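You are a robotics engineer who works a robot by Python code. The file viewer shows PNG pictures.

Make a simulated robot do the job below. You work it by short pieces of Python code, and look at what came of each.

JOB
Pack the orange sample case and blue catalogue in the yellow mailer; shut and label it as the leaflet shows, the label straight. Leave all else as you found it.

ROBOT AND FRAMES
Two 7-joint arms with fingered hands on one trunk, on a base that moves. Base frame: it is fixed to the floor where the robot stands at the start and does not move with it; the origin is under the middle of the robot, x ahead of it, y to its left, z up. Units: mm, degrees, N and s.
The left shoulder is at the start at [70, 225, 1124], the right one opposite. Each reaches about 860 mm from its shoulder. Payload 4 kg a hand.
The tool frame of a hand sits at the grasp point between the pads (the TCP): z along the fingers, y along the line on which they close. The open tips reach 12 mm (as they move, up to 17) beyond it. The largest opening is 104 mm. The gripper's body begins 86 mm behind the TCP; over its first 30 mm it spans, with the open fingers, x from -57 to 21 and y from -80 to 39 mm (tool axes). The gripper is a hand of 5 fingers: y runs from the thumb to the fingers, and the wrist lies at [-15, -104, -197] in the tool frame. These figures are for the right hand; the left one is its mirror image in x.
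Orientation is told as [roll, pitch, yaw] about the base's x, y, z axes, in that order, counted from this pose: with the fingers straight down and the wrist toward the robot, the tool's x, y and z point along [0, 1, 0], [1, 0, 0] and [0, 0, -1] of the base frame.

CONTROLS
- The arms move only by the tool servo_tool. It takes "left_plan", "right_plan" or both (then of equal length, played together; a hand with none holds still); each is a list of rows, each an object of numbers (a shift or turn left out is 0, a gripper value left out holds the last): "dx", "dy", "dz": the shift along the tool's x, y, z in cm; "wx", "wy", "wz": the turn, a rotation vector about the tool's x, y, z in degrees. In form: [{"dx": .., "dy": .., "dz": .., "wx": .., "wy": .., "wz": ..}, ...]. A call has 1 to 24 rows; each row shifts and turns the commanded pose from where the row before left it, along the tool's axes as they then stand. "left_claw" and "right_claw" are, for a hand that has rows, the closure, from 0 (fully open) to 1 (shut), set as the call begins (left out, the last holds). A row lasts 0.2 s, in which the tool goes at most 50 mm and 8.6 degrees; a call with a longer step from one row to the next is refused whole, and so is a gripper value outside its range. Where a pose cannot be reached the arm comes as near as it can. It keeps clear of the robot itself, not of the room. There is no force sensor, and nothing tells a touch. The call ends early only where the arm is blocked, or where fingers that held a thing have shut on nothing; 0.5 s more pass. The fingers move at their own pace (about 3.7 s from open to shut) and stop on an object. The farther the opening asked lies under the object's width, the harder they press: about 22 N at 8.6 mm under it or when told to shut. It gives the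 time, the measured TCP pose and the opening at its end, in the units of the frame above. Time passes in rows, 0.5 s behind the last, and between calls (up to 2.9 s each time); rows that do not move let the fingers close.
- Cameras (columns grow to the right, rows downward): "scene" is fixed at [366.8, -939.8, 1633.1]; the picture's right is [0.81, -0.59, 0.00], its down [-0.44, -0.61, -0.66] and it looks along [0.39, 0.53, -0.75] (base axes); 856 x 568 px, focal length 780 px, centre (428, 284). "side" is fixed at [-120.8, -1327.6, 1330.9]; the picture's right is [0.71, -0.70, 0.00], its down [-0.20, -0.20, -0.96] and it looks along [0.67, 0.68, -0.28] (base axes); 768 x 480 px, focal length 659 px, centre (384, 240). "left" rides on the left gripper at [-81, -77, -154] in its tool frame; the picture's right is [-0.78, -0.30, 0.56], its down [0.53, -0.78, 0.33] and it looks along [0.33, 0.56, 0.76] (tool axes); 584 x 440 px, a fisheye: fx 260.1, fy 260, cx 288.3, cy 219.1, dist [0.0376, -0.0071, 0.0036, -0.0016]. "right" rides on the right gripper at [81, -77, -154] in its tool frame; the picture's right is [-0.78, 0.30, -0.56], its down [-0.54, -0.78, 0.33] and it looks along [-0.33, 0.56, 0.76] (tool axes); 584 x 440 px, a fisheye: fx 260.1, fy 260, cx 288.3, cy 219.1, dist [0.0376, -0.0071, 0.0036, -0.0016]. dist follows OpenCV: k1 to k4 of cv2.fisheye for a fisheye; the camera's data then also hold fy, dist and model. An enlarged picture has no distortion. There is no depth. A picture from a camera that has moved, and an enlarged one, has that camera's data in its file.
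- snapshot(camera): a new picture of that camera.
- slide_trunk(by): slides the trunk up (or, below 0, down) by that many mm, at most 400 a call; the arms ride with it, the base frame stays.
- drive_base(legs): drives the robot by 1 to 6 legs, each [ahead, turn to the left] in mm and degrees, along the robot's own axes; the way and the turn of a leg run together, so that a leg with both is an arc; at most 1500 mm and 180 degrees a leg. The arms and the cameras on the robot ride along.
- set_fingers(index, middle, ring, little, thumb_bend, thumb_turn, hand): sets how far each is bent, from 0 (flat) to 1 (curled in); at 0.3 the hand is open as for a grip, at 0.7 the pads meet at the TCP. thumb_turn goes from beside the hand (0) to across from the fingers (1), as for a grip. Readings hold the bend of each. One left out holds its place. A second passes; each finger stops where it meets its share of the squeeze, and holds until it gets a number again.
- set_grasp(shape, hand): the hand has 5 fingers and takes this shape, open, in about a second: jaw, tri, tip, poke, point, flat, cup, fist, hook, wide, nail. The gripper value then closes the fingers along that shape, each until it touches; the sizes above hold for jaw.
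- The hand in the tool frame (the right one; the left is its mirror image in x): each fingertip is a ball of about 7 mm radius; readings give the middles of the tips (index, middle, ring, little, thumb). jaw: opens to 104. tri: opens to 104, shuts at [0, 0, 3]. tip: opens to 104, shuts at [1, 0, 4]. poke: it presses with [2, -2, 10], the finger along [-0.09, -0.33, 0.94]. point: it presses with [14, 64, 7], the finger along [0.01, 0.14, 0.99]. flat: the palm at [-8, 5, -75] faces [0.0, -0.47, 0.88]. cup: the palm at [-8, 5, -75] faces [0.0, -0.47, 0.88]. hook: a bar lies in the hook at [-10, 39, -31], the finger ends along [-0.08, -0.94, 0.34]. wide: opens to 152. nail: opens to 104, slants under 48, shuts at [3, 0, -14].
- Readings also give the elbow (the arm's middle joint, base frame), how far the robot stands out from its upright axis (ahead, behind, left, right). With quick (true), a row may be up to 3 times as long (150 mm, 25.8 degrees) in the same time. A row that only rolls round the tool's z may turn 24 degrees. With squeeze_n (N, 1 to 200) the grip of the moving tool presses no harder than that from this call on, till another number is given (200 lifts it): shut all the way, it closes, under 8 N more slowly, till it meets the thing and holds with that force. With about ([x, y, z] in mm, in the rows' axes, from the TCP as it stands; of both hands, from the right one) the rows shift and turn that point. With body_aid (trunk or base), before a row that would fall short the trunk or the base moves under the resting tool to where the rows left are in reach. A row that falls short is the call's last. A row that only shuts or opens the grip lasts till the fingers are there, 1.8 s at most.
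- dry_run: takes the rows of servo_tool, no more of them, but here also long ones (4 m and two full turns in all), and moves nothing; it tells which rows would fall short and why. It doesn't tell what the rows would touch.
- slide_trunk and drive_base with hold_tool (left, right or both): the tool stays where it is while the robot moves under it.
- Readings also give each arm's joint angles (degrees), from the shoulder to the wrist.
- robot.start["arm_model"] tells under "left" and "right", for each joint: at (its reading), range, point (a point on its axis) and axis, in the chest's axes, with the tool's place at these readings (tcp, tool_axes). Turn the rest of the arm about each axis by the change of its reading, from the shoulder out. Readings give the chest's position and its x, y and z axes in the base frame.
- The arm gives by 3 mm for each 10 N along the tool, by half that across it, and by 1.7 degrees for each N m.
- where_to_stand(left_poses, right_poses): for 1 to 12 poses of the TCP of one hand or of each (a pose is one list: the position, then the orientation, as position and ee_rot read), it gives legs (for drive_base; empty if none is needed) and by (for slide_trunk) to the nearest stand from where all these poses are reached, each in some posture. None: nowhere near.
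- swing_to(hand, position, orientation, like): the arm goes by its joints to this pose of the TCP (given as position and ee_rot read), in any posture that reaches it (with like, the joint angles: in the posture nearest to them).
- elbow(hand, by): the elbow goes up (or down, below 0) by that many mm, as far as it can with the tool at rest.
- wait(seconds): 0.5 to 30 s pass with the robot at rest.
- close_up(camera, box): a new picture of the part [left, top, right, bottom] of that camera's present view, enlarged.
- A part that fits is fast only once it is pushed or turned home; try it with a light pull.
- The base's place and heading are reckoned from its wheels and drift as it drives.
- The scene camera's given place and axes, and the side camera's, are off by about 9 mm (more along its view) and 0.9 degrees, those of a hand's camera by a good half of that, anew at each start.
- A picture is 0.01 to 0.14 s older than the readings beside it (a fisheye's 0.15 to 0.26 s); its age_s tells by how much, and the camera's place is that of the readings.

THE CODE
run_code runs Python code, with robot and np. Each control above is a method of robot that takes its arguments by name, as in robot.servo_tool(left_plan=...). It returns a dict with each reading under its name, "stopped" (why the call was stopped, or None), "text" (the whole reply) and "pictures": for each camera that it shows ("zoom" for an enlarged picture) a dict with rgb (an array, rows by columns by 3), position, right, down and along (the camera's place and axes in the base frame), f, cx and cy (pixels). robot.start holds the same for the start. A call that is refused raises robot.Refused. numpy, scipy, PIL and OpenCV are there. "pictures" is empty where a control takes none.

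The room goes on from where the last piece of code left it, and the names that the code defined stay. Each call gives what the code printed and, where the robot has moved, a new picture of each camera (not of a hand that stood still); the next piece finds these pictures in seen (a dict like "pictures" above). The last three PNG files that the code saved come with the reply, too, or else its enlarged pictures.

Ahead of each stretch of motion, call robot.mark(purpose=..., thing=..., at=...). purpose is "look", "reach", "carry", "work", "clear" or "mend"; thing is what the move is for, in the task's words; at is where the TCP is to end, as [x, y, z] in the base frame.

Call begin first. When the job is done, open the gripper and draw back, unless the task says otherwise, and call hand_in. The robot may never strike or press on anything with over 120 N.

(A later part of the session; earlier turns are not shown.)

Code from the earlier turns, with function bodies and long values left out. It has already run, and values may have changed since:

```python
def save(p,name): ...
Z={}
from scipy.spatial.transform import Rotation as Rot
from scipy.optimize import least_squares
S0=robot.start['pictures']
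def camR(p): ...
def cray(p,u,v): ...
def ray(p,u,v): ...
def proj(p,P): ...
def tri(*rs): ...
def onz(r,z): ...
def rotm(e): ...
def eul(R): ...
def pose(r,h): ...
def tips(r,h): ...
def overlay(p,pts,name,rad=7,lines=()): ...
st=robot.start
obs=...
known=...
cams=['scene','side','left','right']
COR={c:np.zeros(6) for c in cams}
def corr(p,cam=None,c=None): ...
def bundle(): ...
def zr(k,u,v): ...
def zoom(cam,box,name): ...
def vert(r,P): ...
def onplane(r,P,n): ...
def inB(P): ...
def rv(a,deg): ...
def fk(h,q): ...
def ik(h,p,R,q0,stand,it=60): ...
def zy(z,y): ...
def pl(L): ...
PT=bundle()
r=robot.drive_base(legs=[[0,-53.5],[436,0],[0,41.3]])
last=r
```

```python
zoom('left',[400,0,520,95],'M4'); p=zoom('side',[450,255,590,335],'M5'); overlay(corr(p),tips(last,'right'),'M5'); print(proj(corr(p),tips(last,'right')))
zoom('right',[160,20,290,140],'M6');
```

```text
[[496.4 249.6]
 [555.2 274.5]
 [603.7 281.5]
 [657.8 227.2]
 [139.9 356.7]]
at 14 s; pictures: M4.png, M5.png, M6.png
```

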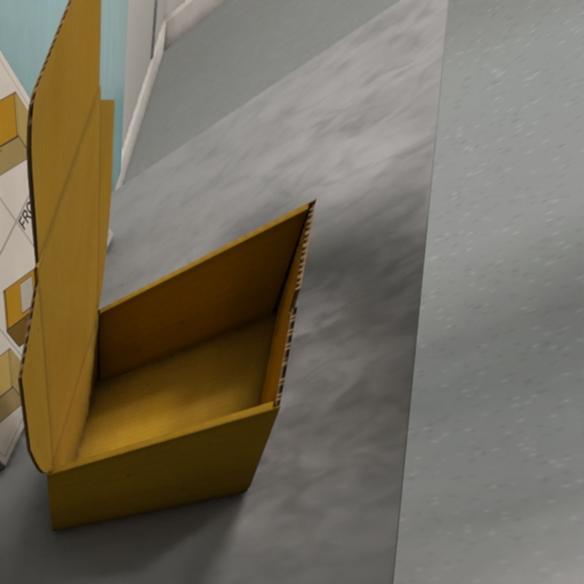

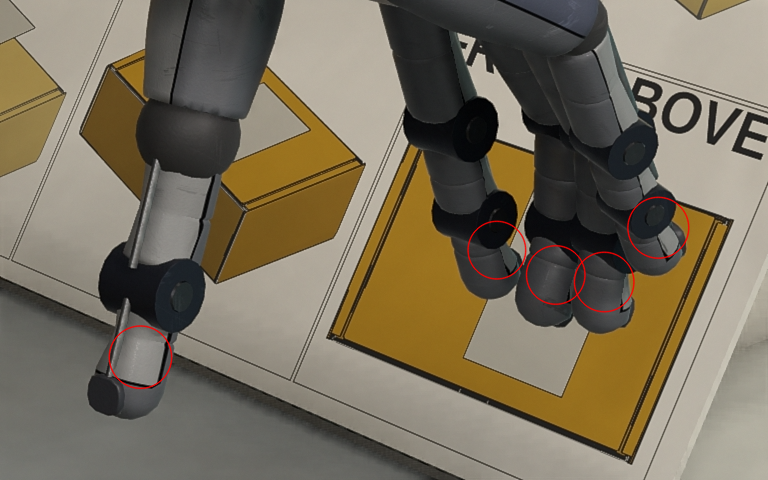

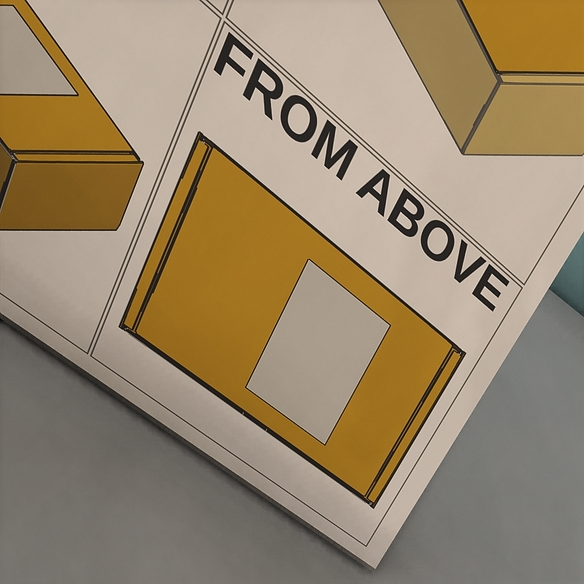

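```python
EP=1; ODO={0:np.zeros(3),1:np.zeros(3)}; CO=np.array([274.,-345,0])
def o2w(p,R,o):
    Q=rv([0,0,1],o[2]); return Q@(p-CO)+CO+np.array([o[0],o[1],0]),Q@R
def corr(p,cam=None,c=None,odo=None):
    cam=cam or p['cam']; c=COR[cam] if c is None else c
    R=camR(p); U,_,V=np.linalg.svd(R); R=U@V
    q=dict(p); P=np.array(p['position'])+R@c[:3]; R2=R@Rot.from_rotvec(np.radians(c[3:])).as_matrix()
    if cam in('left','right'): P,R2=o2w(P,R2,(odo or ODO)[p.get('ep',EP)])
    q['position']=P; q['right'],q['down'],q['along']=R2.T; q['cam']=cam
    return q
for k in Z: Z[k]['ep']=1 if k[0]=='M' else 0
def zoom(cam,box,name):
    r=robot.close_up(camera=cam,box=[int(b) for b in box]); p=r['pictures']['zoom']; p['cam']=cam; p['ep']=EP; save(p,name+'.png'); Z[name]=p; return p
for n,o in [('labFL',('M1',440,393)),('labFR',('M1',454,217)),('labBR',('M1',112,182)),('labBL',('M1',85,305)),('catBL',('M2',67,526)),('catBR',('M2',101,404)),('catFL',('M2',250,505)),('catFR',('M2',284,369)),('green',('M2',271,207)),
 ('ring1',('M3',327,192)),('FLt',('M4',279,406)),('FRt',('M4',315,200)),('FLb',('M4',247,489)),('BLt',('M4',47,476))]: obs[n].append(o)
obs['lf1']=[('v',453,192),('M6',309,259),('f',422,319)]; obs['lf2']=[('v',547,298),('M6',390,326),('f',461,332)]
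obs['lf3']=[('v',422,426),('M6',327,445),('M5',562,397)]; obs['lf4']=[('v',334,319),('M6',246,387),('M5',464,357)]
known=[k+(0,) for k in known]
TR=tips(last,'right'); known+=[(TR[0],'M5',488,269,1),(TR[1],'M5',546,297,1),(TR[2],'M5',602,305,1),(TR[3],'M5',655,246,1),(TR[4],'M5',132,386,1)]
def bundle():
    names=list(obs); eps=[e for e in ODO if e>0]; n0=24+3*len(eps)
    X0=np.array([tri(*[ray(corr(Z[k]),u,v) for k,u,v in obs[n]])[0] for n in names])
    def perp(p,u,v,P): o,d=ray(p,u,v); w=P-o; return w-d*(w@d)
    used={k for n in names for k,_,_ in obs[n]}|{k[1] for k in known}
    def res(x):
        C={c:x[6*i:6*i+6] for i,c in enumerate(cams)}; O={0:np.zeros(3),**{e:x[24+3*i:27+3*i] for i,e in enumerate(eps)}}; X=x[n0:].reshape(-1,3); r=[]
        PP={k:corr(Z[k],c=C[Z[k]['cam']],odo=O) for k in used}
        for n,P in zip(names,X):
            for k,u,v in obs[n]: r+=list(perp(PP[k],u,v,P)/0.6)
        for P,k,u,v,e in known: r+=list(perp(PP[k],u,v,o2w(P,np.eye(3),O[e])[0])/1.0)
        for c in cams:
            s=1 if c in('scene','side') else .55
            r+=list(C[c][:3]/(np.array([5,5,9])*s))+list(C[c][3:]/(.55*s))
        D=dict(zip(names,X))
        for grp in (['FLt','FRt','BRt','BLt'],['FRb','FLb','BRb'],['catBL','catBR','catFL','catFR']):
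            zs=np.array([D[g][2] for g in grp]); r+=list((zs-zs.mean())/0.6)
        return np.array(r)
    s=least_squares(res,np.r_[np.concatenate([COR[c] for c in cams]+[ODO[e] for e in eps]),X0.ravel()],max_nfev=12)
    for i,c in enumerate(cams): COR[c]=s.x[6*i:6*i+6]; print(c,np.round(COR[c],2).tolist())
    for i,e in enumerate(eps): ODO[e]=s.x[24+3*i:27+3*i]; print('odo',e,ODO[e].round(2).tolist())
    print('rms',np.sqrt(np.mean(s.fun**2)))
    return dict(zip(names,s.x[n0:].reshape(-1,3)))
PT=bundle()
for n in PT: print(n,PT[n],tri(*[zr(*o) for o in obs[n]])[1])
for P,k,u,v,e in known:
    o,d=zr(k,u,v); w=o2w(P,np.eye(3),ODO[e])[0]-o; print(k,(w-d*(w@d)),end='; ')
```

```text
scene [1.95, 1.61, -0.26, 0.14, -0.1, 0.34]
side [-2.58, 0.47, -0.53, -0.11, 0.61, 0.26]
left [-3.69, 3.83, -4.05, 0.08, -0.38, -0.27]
right [-1.98, -4.62, 2.56, 0.22, -0.32, 0.2]
odo 1 [-15.72, -8.3, -0.17]
rms 0.5424793999923369
FLt [ 599.9 -299.6  924.2] [0.7, 0.3, 0.6, 1.2, 0.2]
FRt [ 594.5 -537.1  924.2] [0.6, 0.1, 0.7, 0.2]
BRt [ 748.3 -541.2  923.8] [0.9, 0.7, 1.2, 2.0]
BLt [ 754.1 -302.5  923.8] [0.7, 0.9, 0.8, 1.1, 0.8]
FRb [ 594.6 -537.5  852.6] [0.3, 0.5, 0.7]
FLb [ 600.2 -301.2  852.7] [0.8, 0.6, 1.0, 0.4]
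BRb [ 748.  -541.7  852.5] [0.1, 0.1]
lidTL [ 752.8 -314.6 1073.5] [0.4, 0.6, 1.0]
lidTR [ 749.8 -527.3 1072.6] [0.2, 0.2]
flapL [ 753.9 -252.9 1043.8] [0.2, 0.3, 0.7, 0.6]
labFL [542.4  63.2 925.5] [0.6, 0.3, 0.7, 1.0, 0.6]
labFR [540.6 -12.7 925.2] [0.2, 0.3, 0.5, 0.5, 0.6]
labBR [654.1 -15.3 926.3] [0.1, 0.5, 0.6, 0.3, 0.1]
catBL [1006.8 -123.1  862.8] [0.3, 0.1, 0.4, 0.1, 0.3]
catBR [1013.  -195.7  862.7] [0.4, 0.8, 0.5, 0.7]
catFL [ 903.4 -131.1  862.6] [0.5, 0.5, 0.2, 0.1]
catFR [ 908.8 -204.3  862.4] [1.6, 0.4, 0.6, 0.6]
sp1 [ 680.6 -309.7  919. ] [0.0, 0.0]
sp2 [ 750.6 -335.   911.4] [0.2, 0.3, 0.3, 0.3]
sp3 [ 752.3 -303.9 1043.3] [0.3, 0.3, 0.4, 0.4]
leafTL [ 983.  -458.7 1115.8] [0.6, 0.3, 0.5]
labBL [655.9  60.9 926. ] [0.1, 0.1, 0.3, 0.3]
ring1 [819.4 171.7 867.7] [0.2, 0.0, 0.2]
ring3 [840.5 191.  867.7] [0.2, 0.2]
ring5 [862.  210.7 867.9] [0.1, 0.1]
caseA [783.7 187.8 867.2] [0.0, 0.0]
caseB [820.8 147.6 866.2] [0.3, 0.3]
caseC [885.1 207.7 867.4] [0.0, 0.0]
caseD [848.8 247.7 867.5] [0.1, 0.1]
green [ 944.6 -301.6  867.2] [0.5, 0.2, 0.5]
lf1 [ 833.3 -774.9  934.6] [0.1, 0.1, 0.2]
lf2 [ 827.2 -812.9  935.2] [0.4, 0.4, 0.4]
lf3 [ 798.3 -809.5  886.1] [0.3, 0.4, 0.1]
lf4 [ 804.1 -770.9  885.8] [0.1, 0.6, 0.5]
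t1 [-0.8  0.2 -0.1]; t1 [-0.8  0.2  0.1]; t2 [0.3 0.8 0.6]; t2 [ 1.5 -0.1  0.1]; t3 [0.4 0.1 0.8]; t3 [ 1.2 -0.6  0.5]; t3 [-0.3  0.4  0.3]; t3 [-1.6  1.2  0.8]; t4 [-0.1 -0.1 -0.2]; t4 [ 0.6 -0.4 -0.1]; t4 [-0.  -0.9 -0.5]; t4 [-0.1 -0.1 -0.1]; t5 [-0.5  0.1 -0.4]; t5 [ 0.5  0.4 -0.2]; t5 [ 0.  -0.1  0.1]; t5 [-0.3  0.1 -0.3]; M5 [ 0.1 -0.7 -0.6]; M5 [ 0.5 -0.9 -0.1]; M5 [-0.3  0.4 -0.1]; M5 [-0.3 -0.1 -0.9]; M5 [-0.8  1.3  0.4];
at 14 s; pictures: none, as the robot has not moved
```

```python
from scipy.spatial.transform import Slerp
from scipy.ndimage import gaussian_filter1d
def wpose(h,r=None): return o2w(*pose(r or last,h),ODO[EP])
def wtips(h,r=None):
    p,R=wpose(h,r); return p+np.array((r or last)[h+'_fingertips'])@R.T
def w2o(p): o=ODO[EP]; return rv([0,0,1],-o[2])@(np.array(p,float)-CO-np.array([o[0],o[1],0]))+CO
CMD={h:wpose(h) for h in('left','right')}
def ang(A,B): return np.degrees(Rot.from_matrix(A.T@B).magnitude())
def path(h,wps,v=42,w=7.5,n=None,rnd=18,start=None,ease=True):
    """poses, one a row, through waypoints with rounded corners"""
    W=[start or CMD[h]]+[(np.array(p,float),R) for p,R in wps]
    seg=[max(np.linalg.norm(b[0]-a[0]),ang(a[1],b[1])*v/w,1e-3) for a,b in zip(W,W[1:])]; S=np.r_[0,np.cumsum(seg)]
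    N=400; s=np.linspace(0,S[-1],N); P=np.array([np.interp(s,S,[x[0][i] for x in W]) for i in range(3)]).T
    if rnd and len(W)>2:
        E=np.vstack([2*P[0]-P[:0:-1],P,2*P[-1]-P[-2::-1]]); P=gaussian_filter1d(E,min(rnd/S[-1]*N,N/5),axis=0)[N-1:2*N-1]
    sl=Slerp(S,Rot.from_matrix([x[1] for x in W]))
    def prof(n):
        k=np.ones(n)
        if ease and n>=3: k[0]=k[-1]=.35
        if ease and n>=6: k[1]=k[-2]=.75
        return k
    if n is None:
        n=1
        while S[-1]/prof(n).sum()>v: n+=1
    t=np.minimum(np.cumsum(prof(n))/prof(n).sum()*S[-1],S[-1])
    return [(np.array([np.interp(x,s,P[:,i]) for i in range(3)]),sl(x).as_matrix()) for x in t]
def rows(h,poses):
    p,R=CMD[h]; out=[]
    for q,Q in poses:
        d=R.T@(q-p)/10; w=np.degrees(Rot.from_matrix(R.T@Q).as_rotvec())
        out.append(dict(zip(['dx','dy','dz','wx','wy','wz'],map(float,np.r_[d,w])))); p,R=q,Q
    return out
def show(hs=('left','right')):
    for h in hs:
        p,R=wpose(h); print(h,'at',p,eul(R),'err',p-CMD[h][0],round(ang(R,CMD[h][1]),1),'open',last[h+'_opening'],'q',np.round(last[h+'_joint angles']),'elbow',last[h+'_elbow'])
        print('   tips',wtips(h).round(1).tolist(),last[h+'_bend'])
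def dry(left=None,right=None):
    kw={h+'_plan':rows(h,P) for h,P in(('left',left),('right',right)) if P}
    t=robot.dry_run(**kw)['text']; print(t); return t
def go(left=None,right=None,**kw):
    global last
    PP={h:P for h,P in(('left',left),('right',right)) if P}; n=max(map(len,PP.values()))
    PP={h:list(P)+[P[-1]]*(n-len(P)) for h,P in PP.items()}
    for i in range(0,n,24):
        last=robot.servo_tool(**{h+'_plan':rows(h,P[i:i+24]) for h,P in PP.items()},**kw)
        for h,P in PP.items(): CMD[h]=P[i:i+24][-1]
        bad=last['stopped'] or any(np.linalg.norm(wpose(h)[0]-CMD[h][0])>12 for h in PP)
        if bad:
            print('STOP',last['text'])
            for h in PP: CMD[h]=wpose(h)
            raise RuntimeError('stopped')
    print('t',last['t'],'chest',last['chest position']); show(PP)
def mark(purpose,thing,p): robot.mark(purpose=purpose,thing=thing,at=w2o(p).round().tolist())
def hold(h,n=1): return [CMD[h]]*n
cc=np.mean([PT['case'+k] for k in 'ABCD'],0); Rc=rotm([0,0,-47.1])
P=path('left',[([cc[0],cc[1],930],Rc),([cc[0],cc[1],874],Rc)])
dry(left=P)
mark('reach','orange sample case',P[-1][0]); go(left=P,left_claw=0.28)
print(last['left_fingertips'])
p=zoom('scene',[200,0,320,110],'a1'); overlay(corr(p),wtips('left'),'a1');
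```

```text
every row is in reach
left fingertips at the last pose, as now bent (base frame): [[884.0, 161.0, 872.0], [898.0, 172.0, 871.0], [911.0, 182.0, 875.0], [920.0, 195.0, 894.0], [809.0, 250.0, 872.0]]
t 15.8 chest [271.1, -345.8, 1122.8]
left at [832.5 198.8 876. ] [  0.1  -0.1 -47.4] err [-2.1  1.1  2. ] 0.3 open 76.6 q [ 60.  83. -65.  52. 126. -72. -75.] elbow [507.1, 168.1, 1103.0]
   tips [[857.6, 162.7, 871.7], [871.3, 173.7, 871.5], [883.8, 183.9, 876.1], [895.4, 193.0, 890.7], [801.8, 231.6, 872.0]] [0.41, 0.41, 0.41, 0.41, 0.4, 0.99]
[[-6.0, 43.5, 4.4], [11.5, 44.7, 4.6], [27.7, 45.7, 0.0], [42.4, 46.9, -14.5], [-0.4, -45.0, 3.9]]
at 16 s; pictures: scene, left, side, a1.png
```

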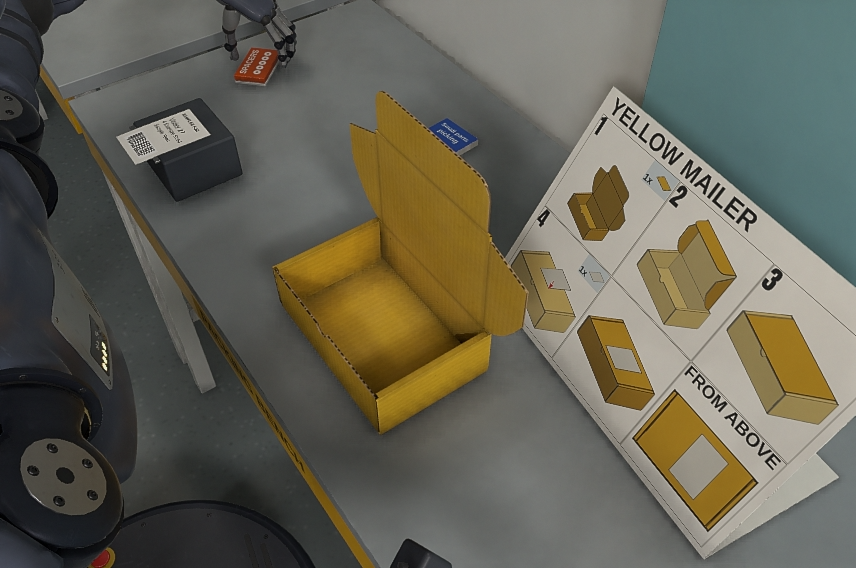

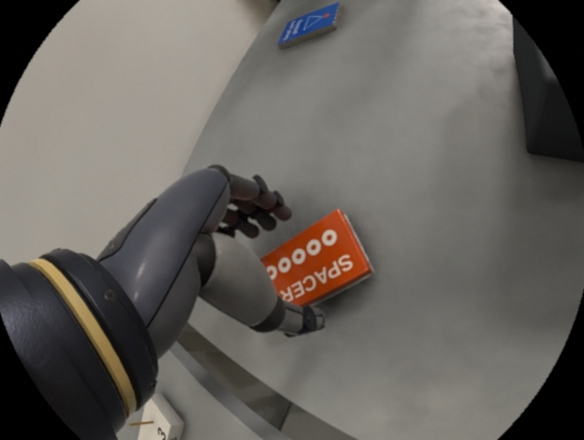

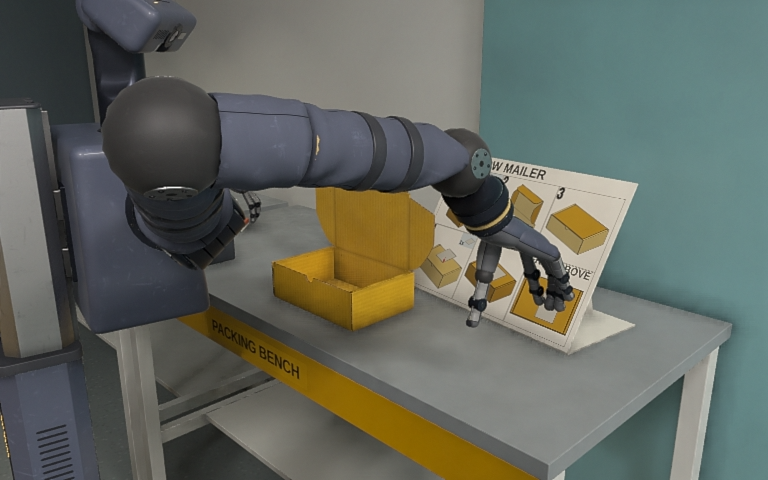

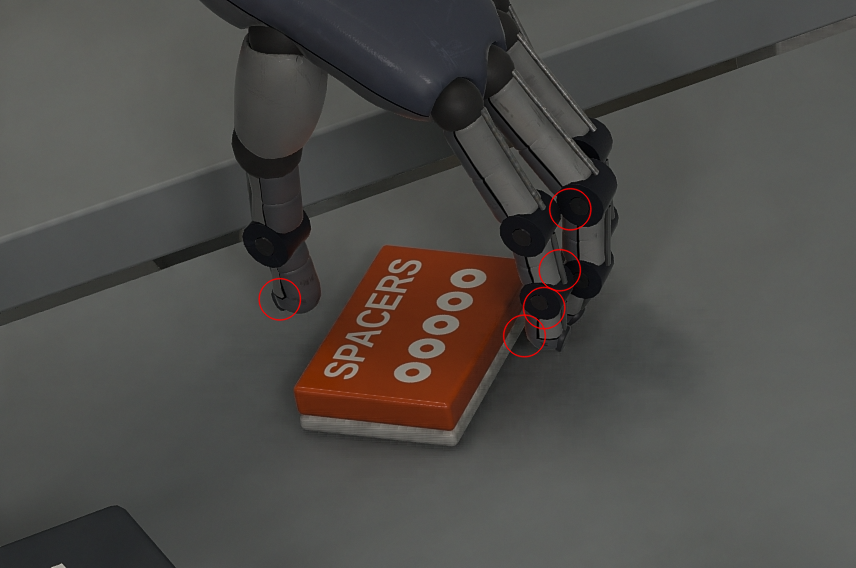

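```python
r=robot.snapshot(camera='left'); print(r['text'][:600]); print(r['pictures']['left']['position'],seen['left']['position'],last['pictures'].keys())
p=zoom('left',[225,175,385,345],'a2')
case=[PT['case'+k] for k in 'ABCDA']
overlay(corr(p),wtips('left'),'a2',lines=[case]);
```

```text
taken
[ 736.   209.6 1030.3] [ 736.   209.6 1030.3] dict_keys([])
at 16 s; pictures: a2.png
```

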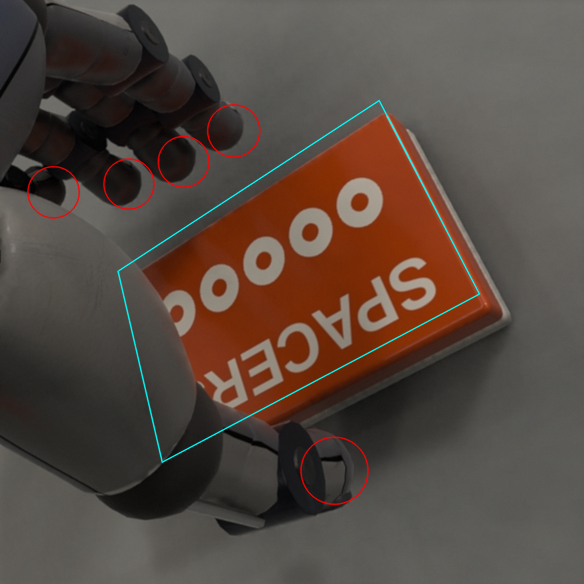

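```python
CT={}
for h in('left','right'):
    p,R=pose(st,h); c=S0[h]; CT[h]=(R.T@(c['position']-p),R.T@camR(c)); print(CT[h][0])
def orth(R): U,_,V=np.linalg.svd(R); return U@V
def settle(h,c=None):
    c=c or robot.snapshot(camera=h)['pictures'][h]
    R=orth(camR(c)@CT[h][1].T); p=c['position']-R@CT[h][0]
    last[h+'_position']=p; last[h+'_ee_rot']=eul(R)
def handoff(h,hobs=(),fobs=()):
    """true minus read place of the hand"""
    A=np.eye(3)*1e-3;b=np.zeros(3);L=[]
    for P,k,u,v in hobs:
        o,d=zr(k,u,v); L.append((np.eye(3)-np.outer(d,d),P-o))
    T=wtips(h)
    for i,k,u,v in fobs:
        o,d=zr(k,u,v); L.append((np.eye(3)-np.outer(d,d),o-T[i]))
    for M,w in L: A+=M;b+=M@w
    e=np.linalg.solve(A,b); print('offset',e,'res',[round(float(np.linalg.norm(M@(w-e))),1) for M,w in L]); return e
settle('left'); show(['left'])
hob=[(PT['ring1'],'a2',360,202),(PT['ring3'],'a2',266,260),(PT['caseA'],'a2',485,311),(PT['caseB'],'a2',386,112)]
handoff('left',hob); e=handoff('left',hob,[(4,'a1',298,293),(0,'a1',543,331)])
```

```text
[ -82.9  -77.5 -153.6]
[  80.8  -77.7 -153.2]
left at [835.6 199.  876.9] [  0.   -0.1 -47.3] err [1.  1.3 2.9] 0.2 open 76.6 q [ 60.  83. -65.  52. 126. -72. -75.] elbow [507.1, 168.1, 1103.0]
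   tips [[860.7, 162.9, 872.6], [874.4, 173.9, 872.4], [887.0, 184.2, 877.0], [898.6, 193.3, 891.5], [804.8, 231.8, 872.9]] [0.41, 0.41, 0.41, 0.41, 0.4, 0.99]
offset [ 1.7 -2.3  1.8] res [0.4, 0.2, 0.7, 0.2]
offset [ 2.7 -2.6  0.1] res [0.4, 0.5, 0.8, 0.2, 0.3, 0.3]
at 16 s; pictures: none, as the robot has not moved
```

```python
ERR={'left':e,'right':np.zeros(3)}
def sync(h,e=None):
    if e is not None: ERR[h]=np.array(e,float)
    p,R=wpose(h); CMD[h]=(p+ERR[h],R)
sync('left',e)
P=path('left',[([cc[0],cc[1],864.6],Rc)],v=8)
mark('reach','orange sample case',P[-1][0]); go(left=P,left_claw=0.35)
go(left=hold('left'),left_claw=1.0,squeeze_n=12)
print(last['left_fingertips'])
P=path('left',[([cc[0]-3,cc[1]-10,930],Rc),([790,60,985],rotm([0,0,-60])),([668,-190,985],rotm([0,0,-85])),([664,-440,975],rotm([0,0,-91.3])),([666,-472,945],rotm([0,0,-91.3]))],rnd=25)
print(len(P)); dry(left=P)
zoom('scene',[200,0,320,110],'a1');
```

```text
t 16.7 chest [271.1, -345.7, 1122.8]
left at [831.2 200.6 863.1] [  0.2  -0.2 -46.8] err [-3.4  2.9 -1.5] 0.4 open 59.1 q [ 58.  84. -65.  52. 128. -70. -76.] elbow [505.2, 165.9, 1103.2]
   tips [[853.0, 169.5, 859.9], [865.7, 180.2, 859.2], [880.2, 188.6, 863.7], [891.0, 198.3, 876.5], [808.5, 223.6, 860.8]] [0.47, 0.45, 0.44, 0.44, 0.47, 1.0]
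t 19.0 chest [271.3, -345.7, 1122.8]
left at [830.5 200.7 863.5] [  0.2  -0.2 -46.8] err [-4.1  3.  -1.1] 0.4 open 47.5 q [ 58.  84. -65.  52. 128. -70. -76.] elbow [504.3, 170.1, 1101.3]
   tips [[847.3, 174.2, 859.5], [858.9, 185.9, 859.3], [871.1, 198.9, 864.6], [879.2, 211.2, 875.4], [805.9, 225.6, 861.0]] [0.52, 0.53, 0.53, 0.57, 0.52, 1.0]
[[-6.0, 30.8, 4.1], [10.5, 30.2, 4.3], [28.3, 29.1, -0.9], [42.7, 25.7, -11.7], [-0.9, -35.0, 2.4]]
21
every row is in reach
left fingertips at the last pose, as now bent (base frame): [[674.0, -492.0, 939.0], [691.0, -492.0, 939.0], [708.0, -492.0, 943.0], [722.0, -489.0, 955.0], [681.0, -427.0, 940.0]]
at 19 s; pictures: scene, left, side, a1.png
```

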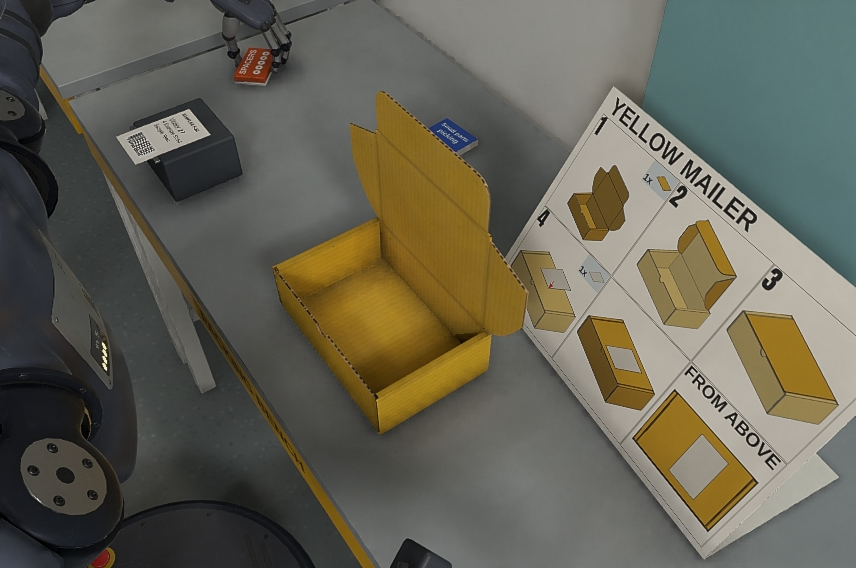

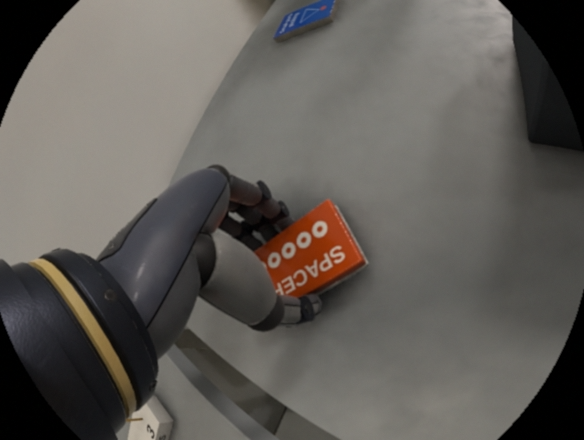

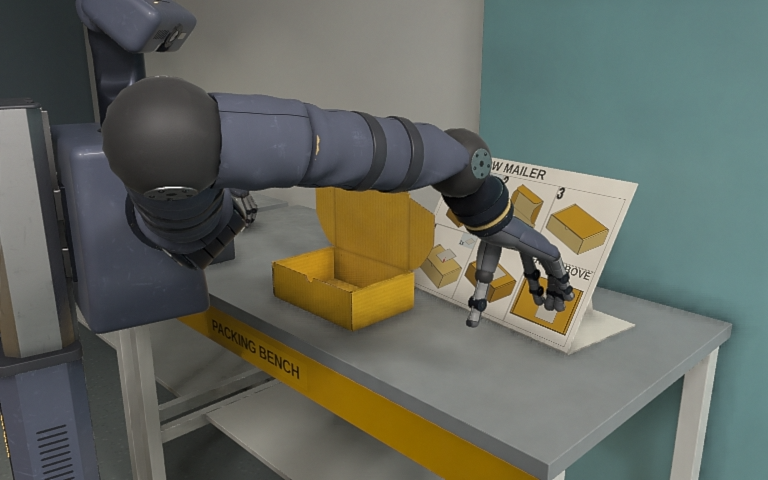

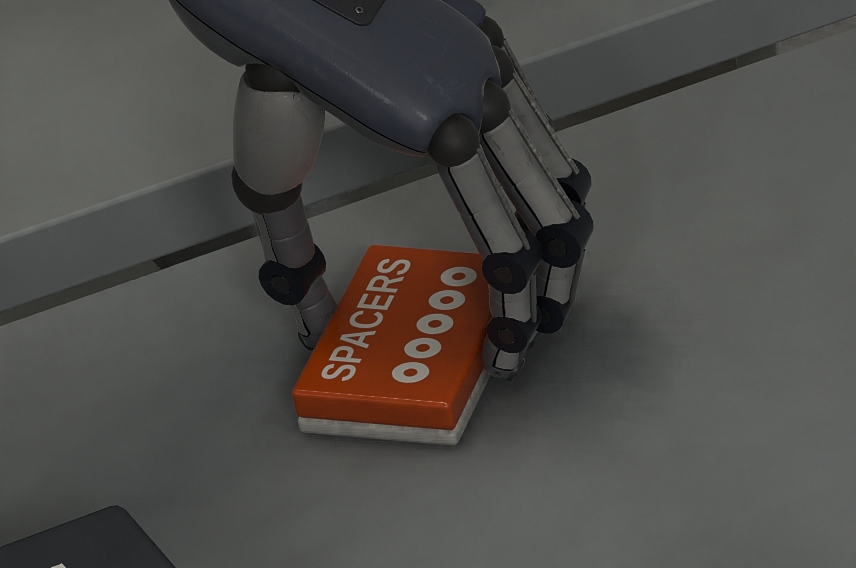

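```python
mark('carry','orange sample case',P[-1][0]); go(left=P)
boxtop=[PT[k] for k in('FLt','FRt','BRt','BLt','FLt')]
p=zoom('scene',[260,170,520,440],'a1'); overlay(corr(p),wtips('left'),'a1',lines=[boxtop])
p=zoom('left',[200,120,440,400],'a2'); overlay(corr(p),wtips('left'),'a2',lines=[boxtop]);
```

```text
t 24.4 chest [271.2, -346.0, 1122.6]
left at [ 664.8 -468.4  944.3] [  0.1   0.  -91.1] err [-1.2  3.6 -0.7] 0.3 open 46.8 q [ 78.  30. -73. 115.  82. -67.   4.] elbow [700.2, -51.6, 1069.8]
   tips [[658.3, -499.1, 940.2], [674.8, -498.8, 940.0], [692.8, -498.4, 944.1], [707.0, -494.9, 956.1], [665.4, -433.6, 941.4]] [0.52, 0.53, 0.53, 0.57, 0.5, 1.0]
at 24 s; pictures: scene, left, side, a1.png, a2.png
```

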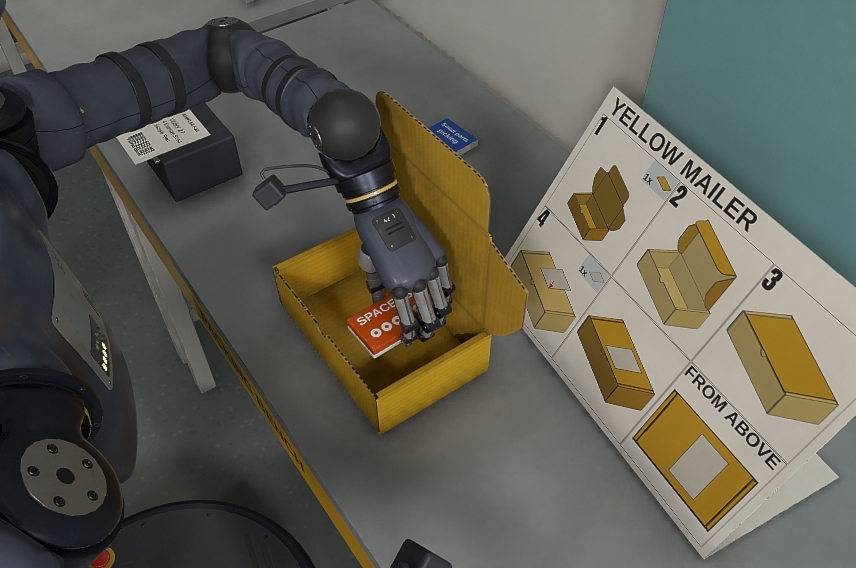

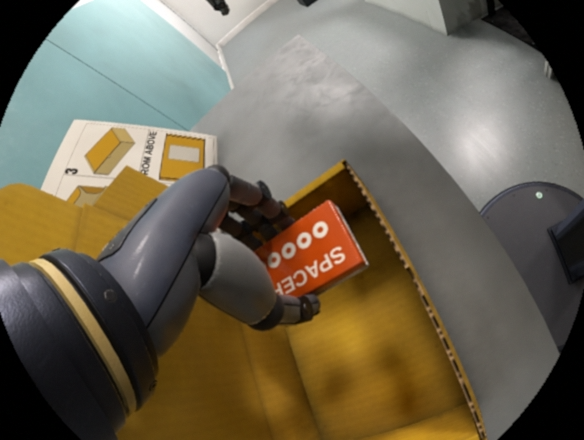

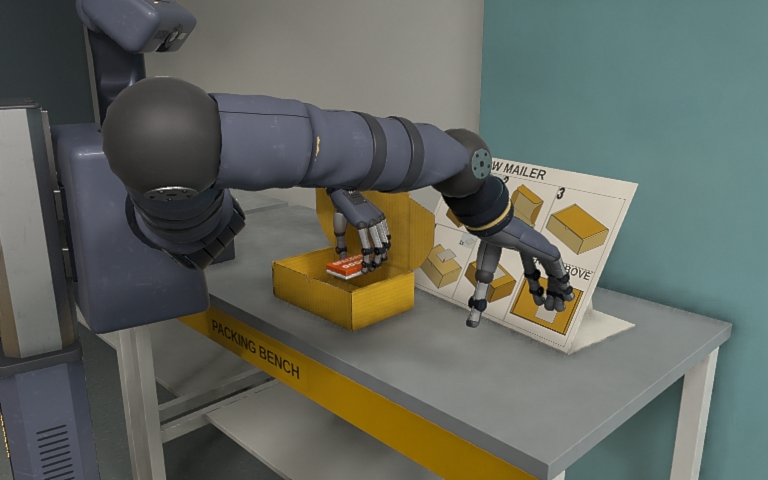

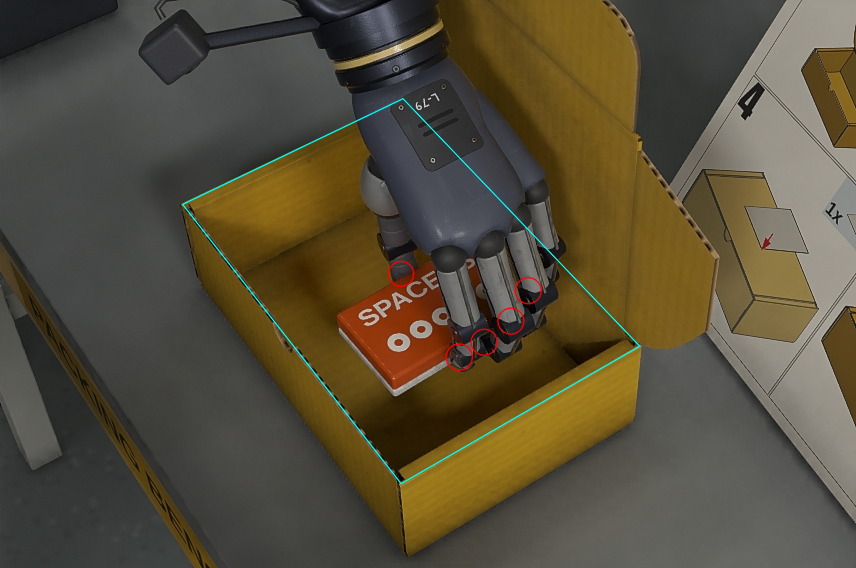

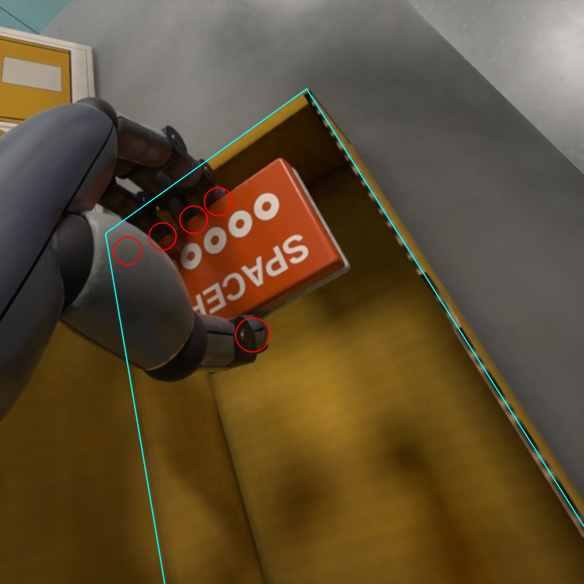

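```python
sync('left',[0,0,0]); Rp=rotm([0,0,-92.5])
P=path('left',[([676,-472.5,920],Rp),([677,-473,866.3],Rp)],v=22)
mark('carry','orange sample case',P[-1][0]); go(left=P)
mark('clear','orange sample case',P[-1][0]); go(left=hold('left'),left_claw=0.40)
p=zoom('scene',[260,170,520,440],'a1')
p=zoom('left',[200,120,440,400],'a2')
```

```text
t 25.7 chest [270.8, -345.6, 1122.7]
left at [ 677.4 -476.9  864.9] [  0.2  -0.1 -92.3] err [ 0.4 -3.9 -1.4] 0.3 open 46.8 q [ 70.  29. -78. 110.  76. -61.  -3.] elbow [689.1, -55.6, 1024.8]
   tips [[670.2, -507.5, 860.8], [686.7, -507.5, 860.7], [704.7, -507.5, 864.9], [719.0, -504.3, 876.8], [678.7, -442.2, 861.9]] [0.52, 0.53, 0.53, 0.57, 0.5, 1.0]
t 27.2 chest [271.0, -346.0, 1122.7]
left at [ 677.6 -476.8  864.8] [  0.1   0.  -92.4] err [ 0.6 -3.8 -1.5] 0.2 open 58.3 q [ 70.  29. -78. 110.  76. -61.  -3.] elbow [689.1, -55.6, 1024.8]
   tips [[670.3, -514.0, 860.7], [687.1, -515.6, 860.5], [703.0, -516.2, 865.0], [719.4, -518.9, 876.9], [679.8, -442.8, 862.1]] [0.47, 0.46, 0.46, 0.46, 0.49, 1.0]
at 27 s; pictures: scene, left, side, a1.png, a2.png
```

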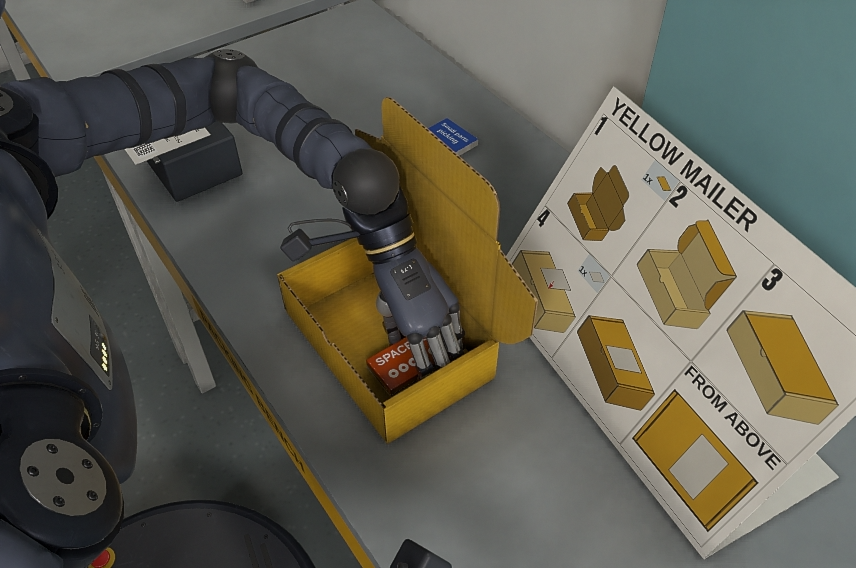

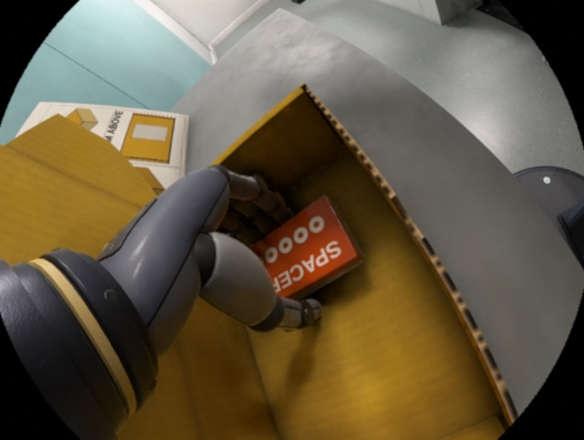

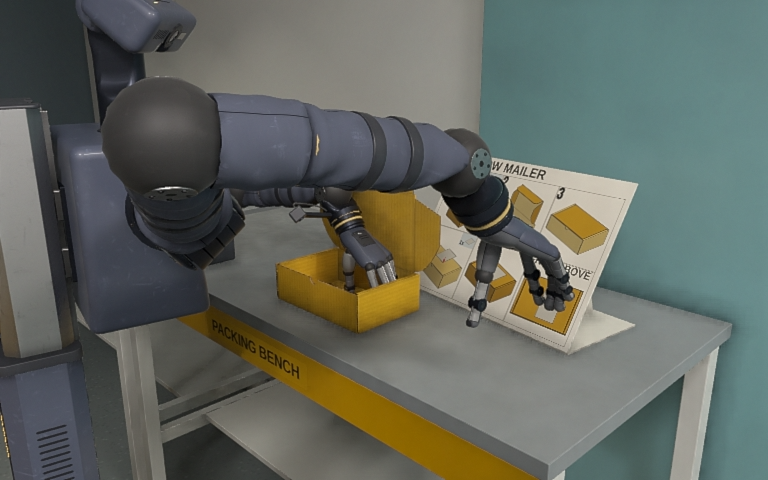

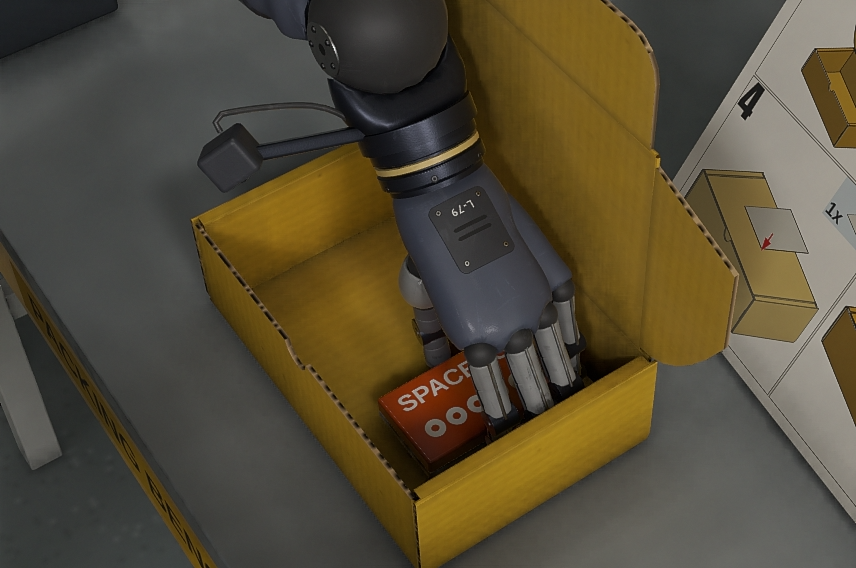

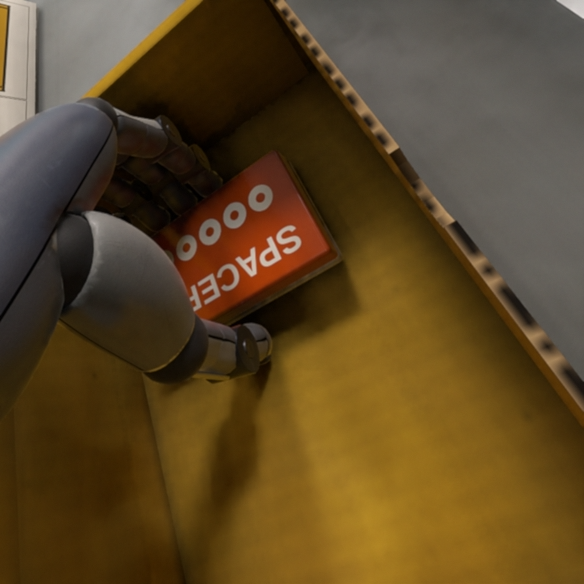

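```python
import re,ast
def cmdpose(h):
    def tp(row):
        t=robot.dry_run(**{h+'_plan':[row]})['text']
        return np.array(ast.literal_eval(re.search(h+r' fingertips[^:]*: (\[\[.*?\]\])',t).group(1)))
    a=[tp({k:s*30}).mean(0) for k in('dx','dy','dz') for s in(1,-1)]
    R=orth(np.c_[a[0]-a[1],a[2]-a[3],a[4]-a[5]]); p=np.mean(a,0)-R@np.mean(last[h+'_fingertips'],0)
    return o2w(p,R,ODO[EP])
p,R=cmdpose('left'); print(p,eul(R),CMD['left'][0])
print([onz(zr('a1',*q),924.2) for q in [(192,220),(416,500),(657,362)]])
print([onz(zr('a1',*q),870.5) for q in [(378,398),(427,466),(435,428)]],[onz(zr('a2',*q),870.5) for q in [(330,245),(275,151),(259,198)]])
zoom('side',[320,220,440,340],'a3'); zoom('scene',[380,290,500,400],'a4');
```

```text
[ 676.7 -475.9  864.8] [ -0.1  -0.  -92.6] [ 677.  -473.   866.3]
[array([ 598.2, -314.4,  924.2]), array([ 595.1, -550.1,  924.2]), array([ 748.7, -555.8,  924.2])]
[array([ 633.4, -451.1,  870.5]), array([ 629.6, -505.8,  870.5]), array([ 647.7, -487.6,  870.5])] [array([ 632.5, -453.1,  870.5]), array([ 632.8, -504. ,  870.5]), array([ 649.3, -488.5,  870.5])]
at 27 s; pictures: scene, side, a3.png, a4.png
```

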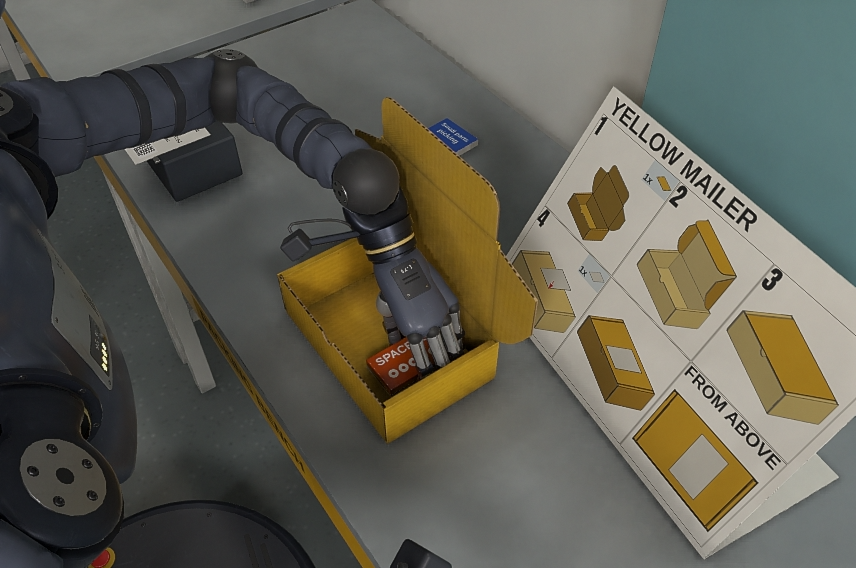

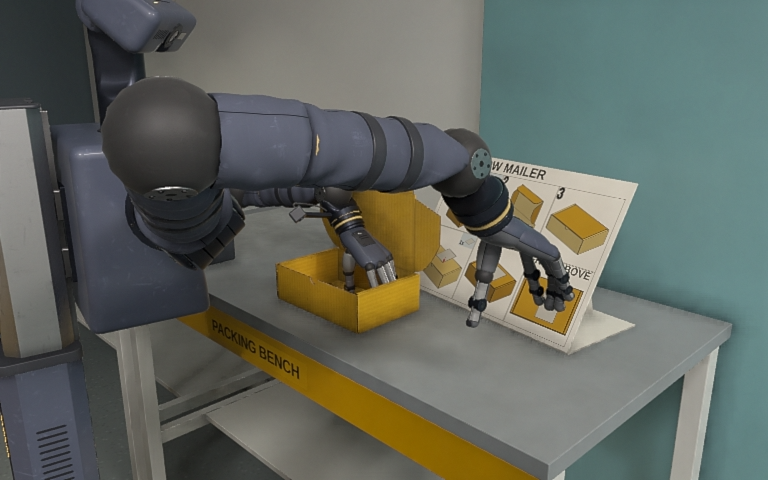

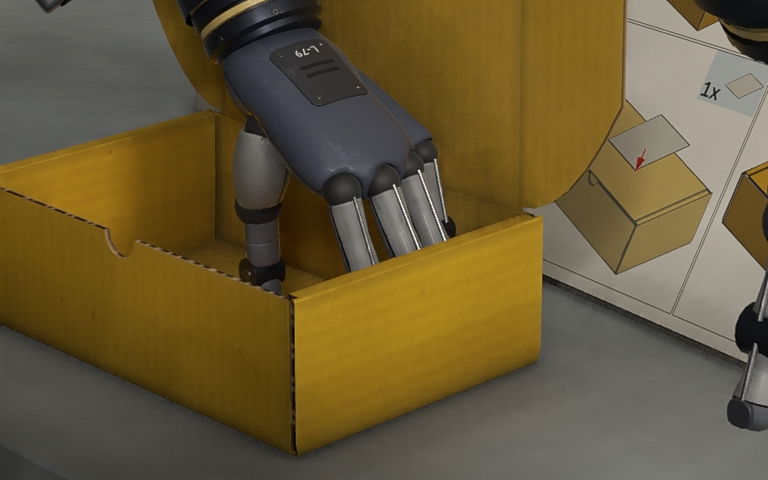

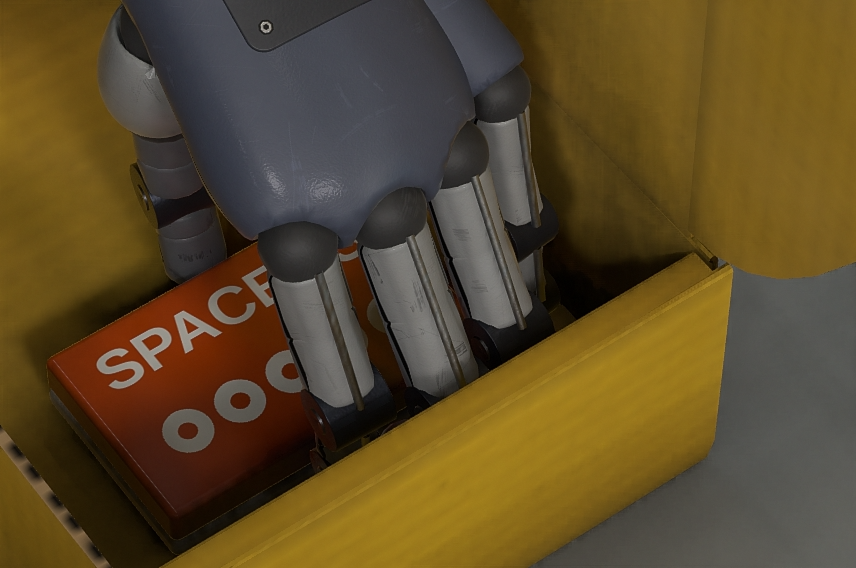

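```python
CMD['left']=cmdpose('left'); CMD['right']=cmdpose('right')
cat=[PT['cat'+k] for k in('FL','FR','BR','BL','FL')]; kc=np.mean(cat[:4],0); ka=(cat[2]+cat[3]-cat[0]-cat[1]); ka/=np.linalg.norm(ka); kyaw=np.degrees(np.arctan2(ka[1],ka[0])); print(kc,kyaw)
Rk=rotm([0,0,kyaw-90])@rv([1,0,0],-1.0); print(Rk[:,1].round(3).tolist())
g=kc-8*ka
P1=path('left',[([674,-474,900],Rp),([668,-470,965],Rp)],v=30)
P2=path('left',[([655,-400,985],Rp),([655,-150,985],Rk),([800,-135,975],Rk),([g[0],g[1],925],Rk),([g[0],g[1],880],Rk)],start=P1[-1],rnd=22)
print(len(P2)); dry(left=(P1+P2)[-24:])
mark('clear','orange sample case',P1[-1][0]); go(left=P1)
mark('reach','blue catalogue',P2[-1][0]); go(left=P2,left_claw=0.13)
print(last['left_fingertips'])
p=zoom('scene',[390,70,510,170],'a1'); overlay(corr(p),wtips('left'),'a1');print(proj(corr(p),wtips('left')))
p=zoom('left',[215,165,405,355],'a2'); overlay(corr(p),wtips('left'),'a2',lines=[cat]);
```

```text
[ 958.  -163.6  862.6] 4.580411010513071
[0.08, -0.997, 0.017]
18
every row is in reach
left fingertips at the last pose, as now bent (base frame): [[962.0, -192.0, 877.0], [979.0, -191.0, 877.0], [995.0, -190.0, 881.0], [1011.0, -191.0, 893.0], [962.0, -121.0, 877.0]]
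t 28.7 chest [271.3, -346.0, 1123.0]
left at [ 666.  -470.8  964. ] [  0.1   0.  -92.4] err [-2.  -0.8 -1. ] 0.2 open 61.3 q [ 80.  29. -71. 114.  86. -69.   2.] elbow [705.5, -58.3, 1079.7]
   tips [[657.9, -509.1, 960.8], [675.6, -509.5, 959.7], [692.5, -511.1, 964.0], [707.8, -512.9, 976.1], [667.2, -431.7, 961.4]] [0.46, 0.46, 0.46, 0.46, 0.47, 0.99]
t 32.8 chest [271.3, -345.9, 1122.5]
left at [ 952.6 -164.3  879.7] [ -0.   -1.  -85.5] err [ 2.6 -0.1 -0.3] 0.0 open 90.1 q [ 73.  43. -62.  50. 106. -81. -71.] elbow [668.6, 18.7, 1058.8]
   tips [[950.7, -217.3, 877.6], [967.7, -215.1, 876.3], [984.3, -213.8, 880.0], [999.2, -212.3, 896.8], [948.2, -111.4, 875.3]] [0.35, 0.35, 0.35, 0.36, 0.36, 0.98]
[[-6.1, 52.6, 3.0], [11.0, 51.7, 4.3], [27.6, 51.8, 0.6], [42.6, 51.8, -16.2], [-0.2, -53.2, 3.5]]
[[460.4 475.9]
 [505.2 451.3]
 [551.  414.6]
 [593.4 340.8]
 [220.6 292.1]]
at 33 s; pictures: scene, left, side, a1.png, a2.png
```

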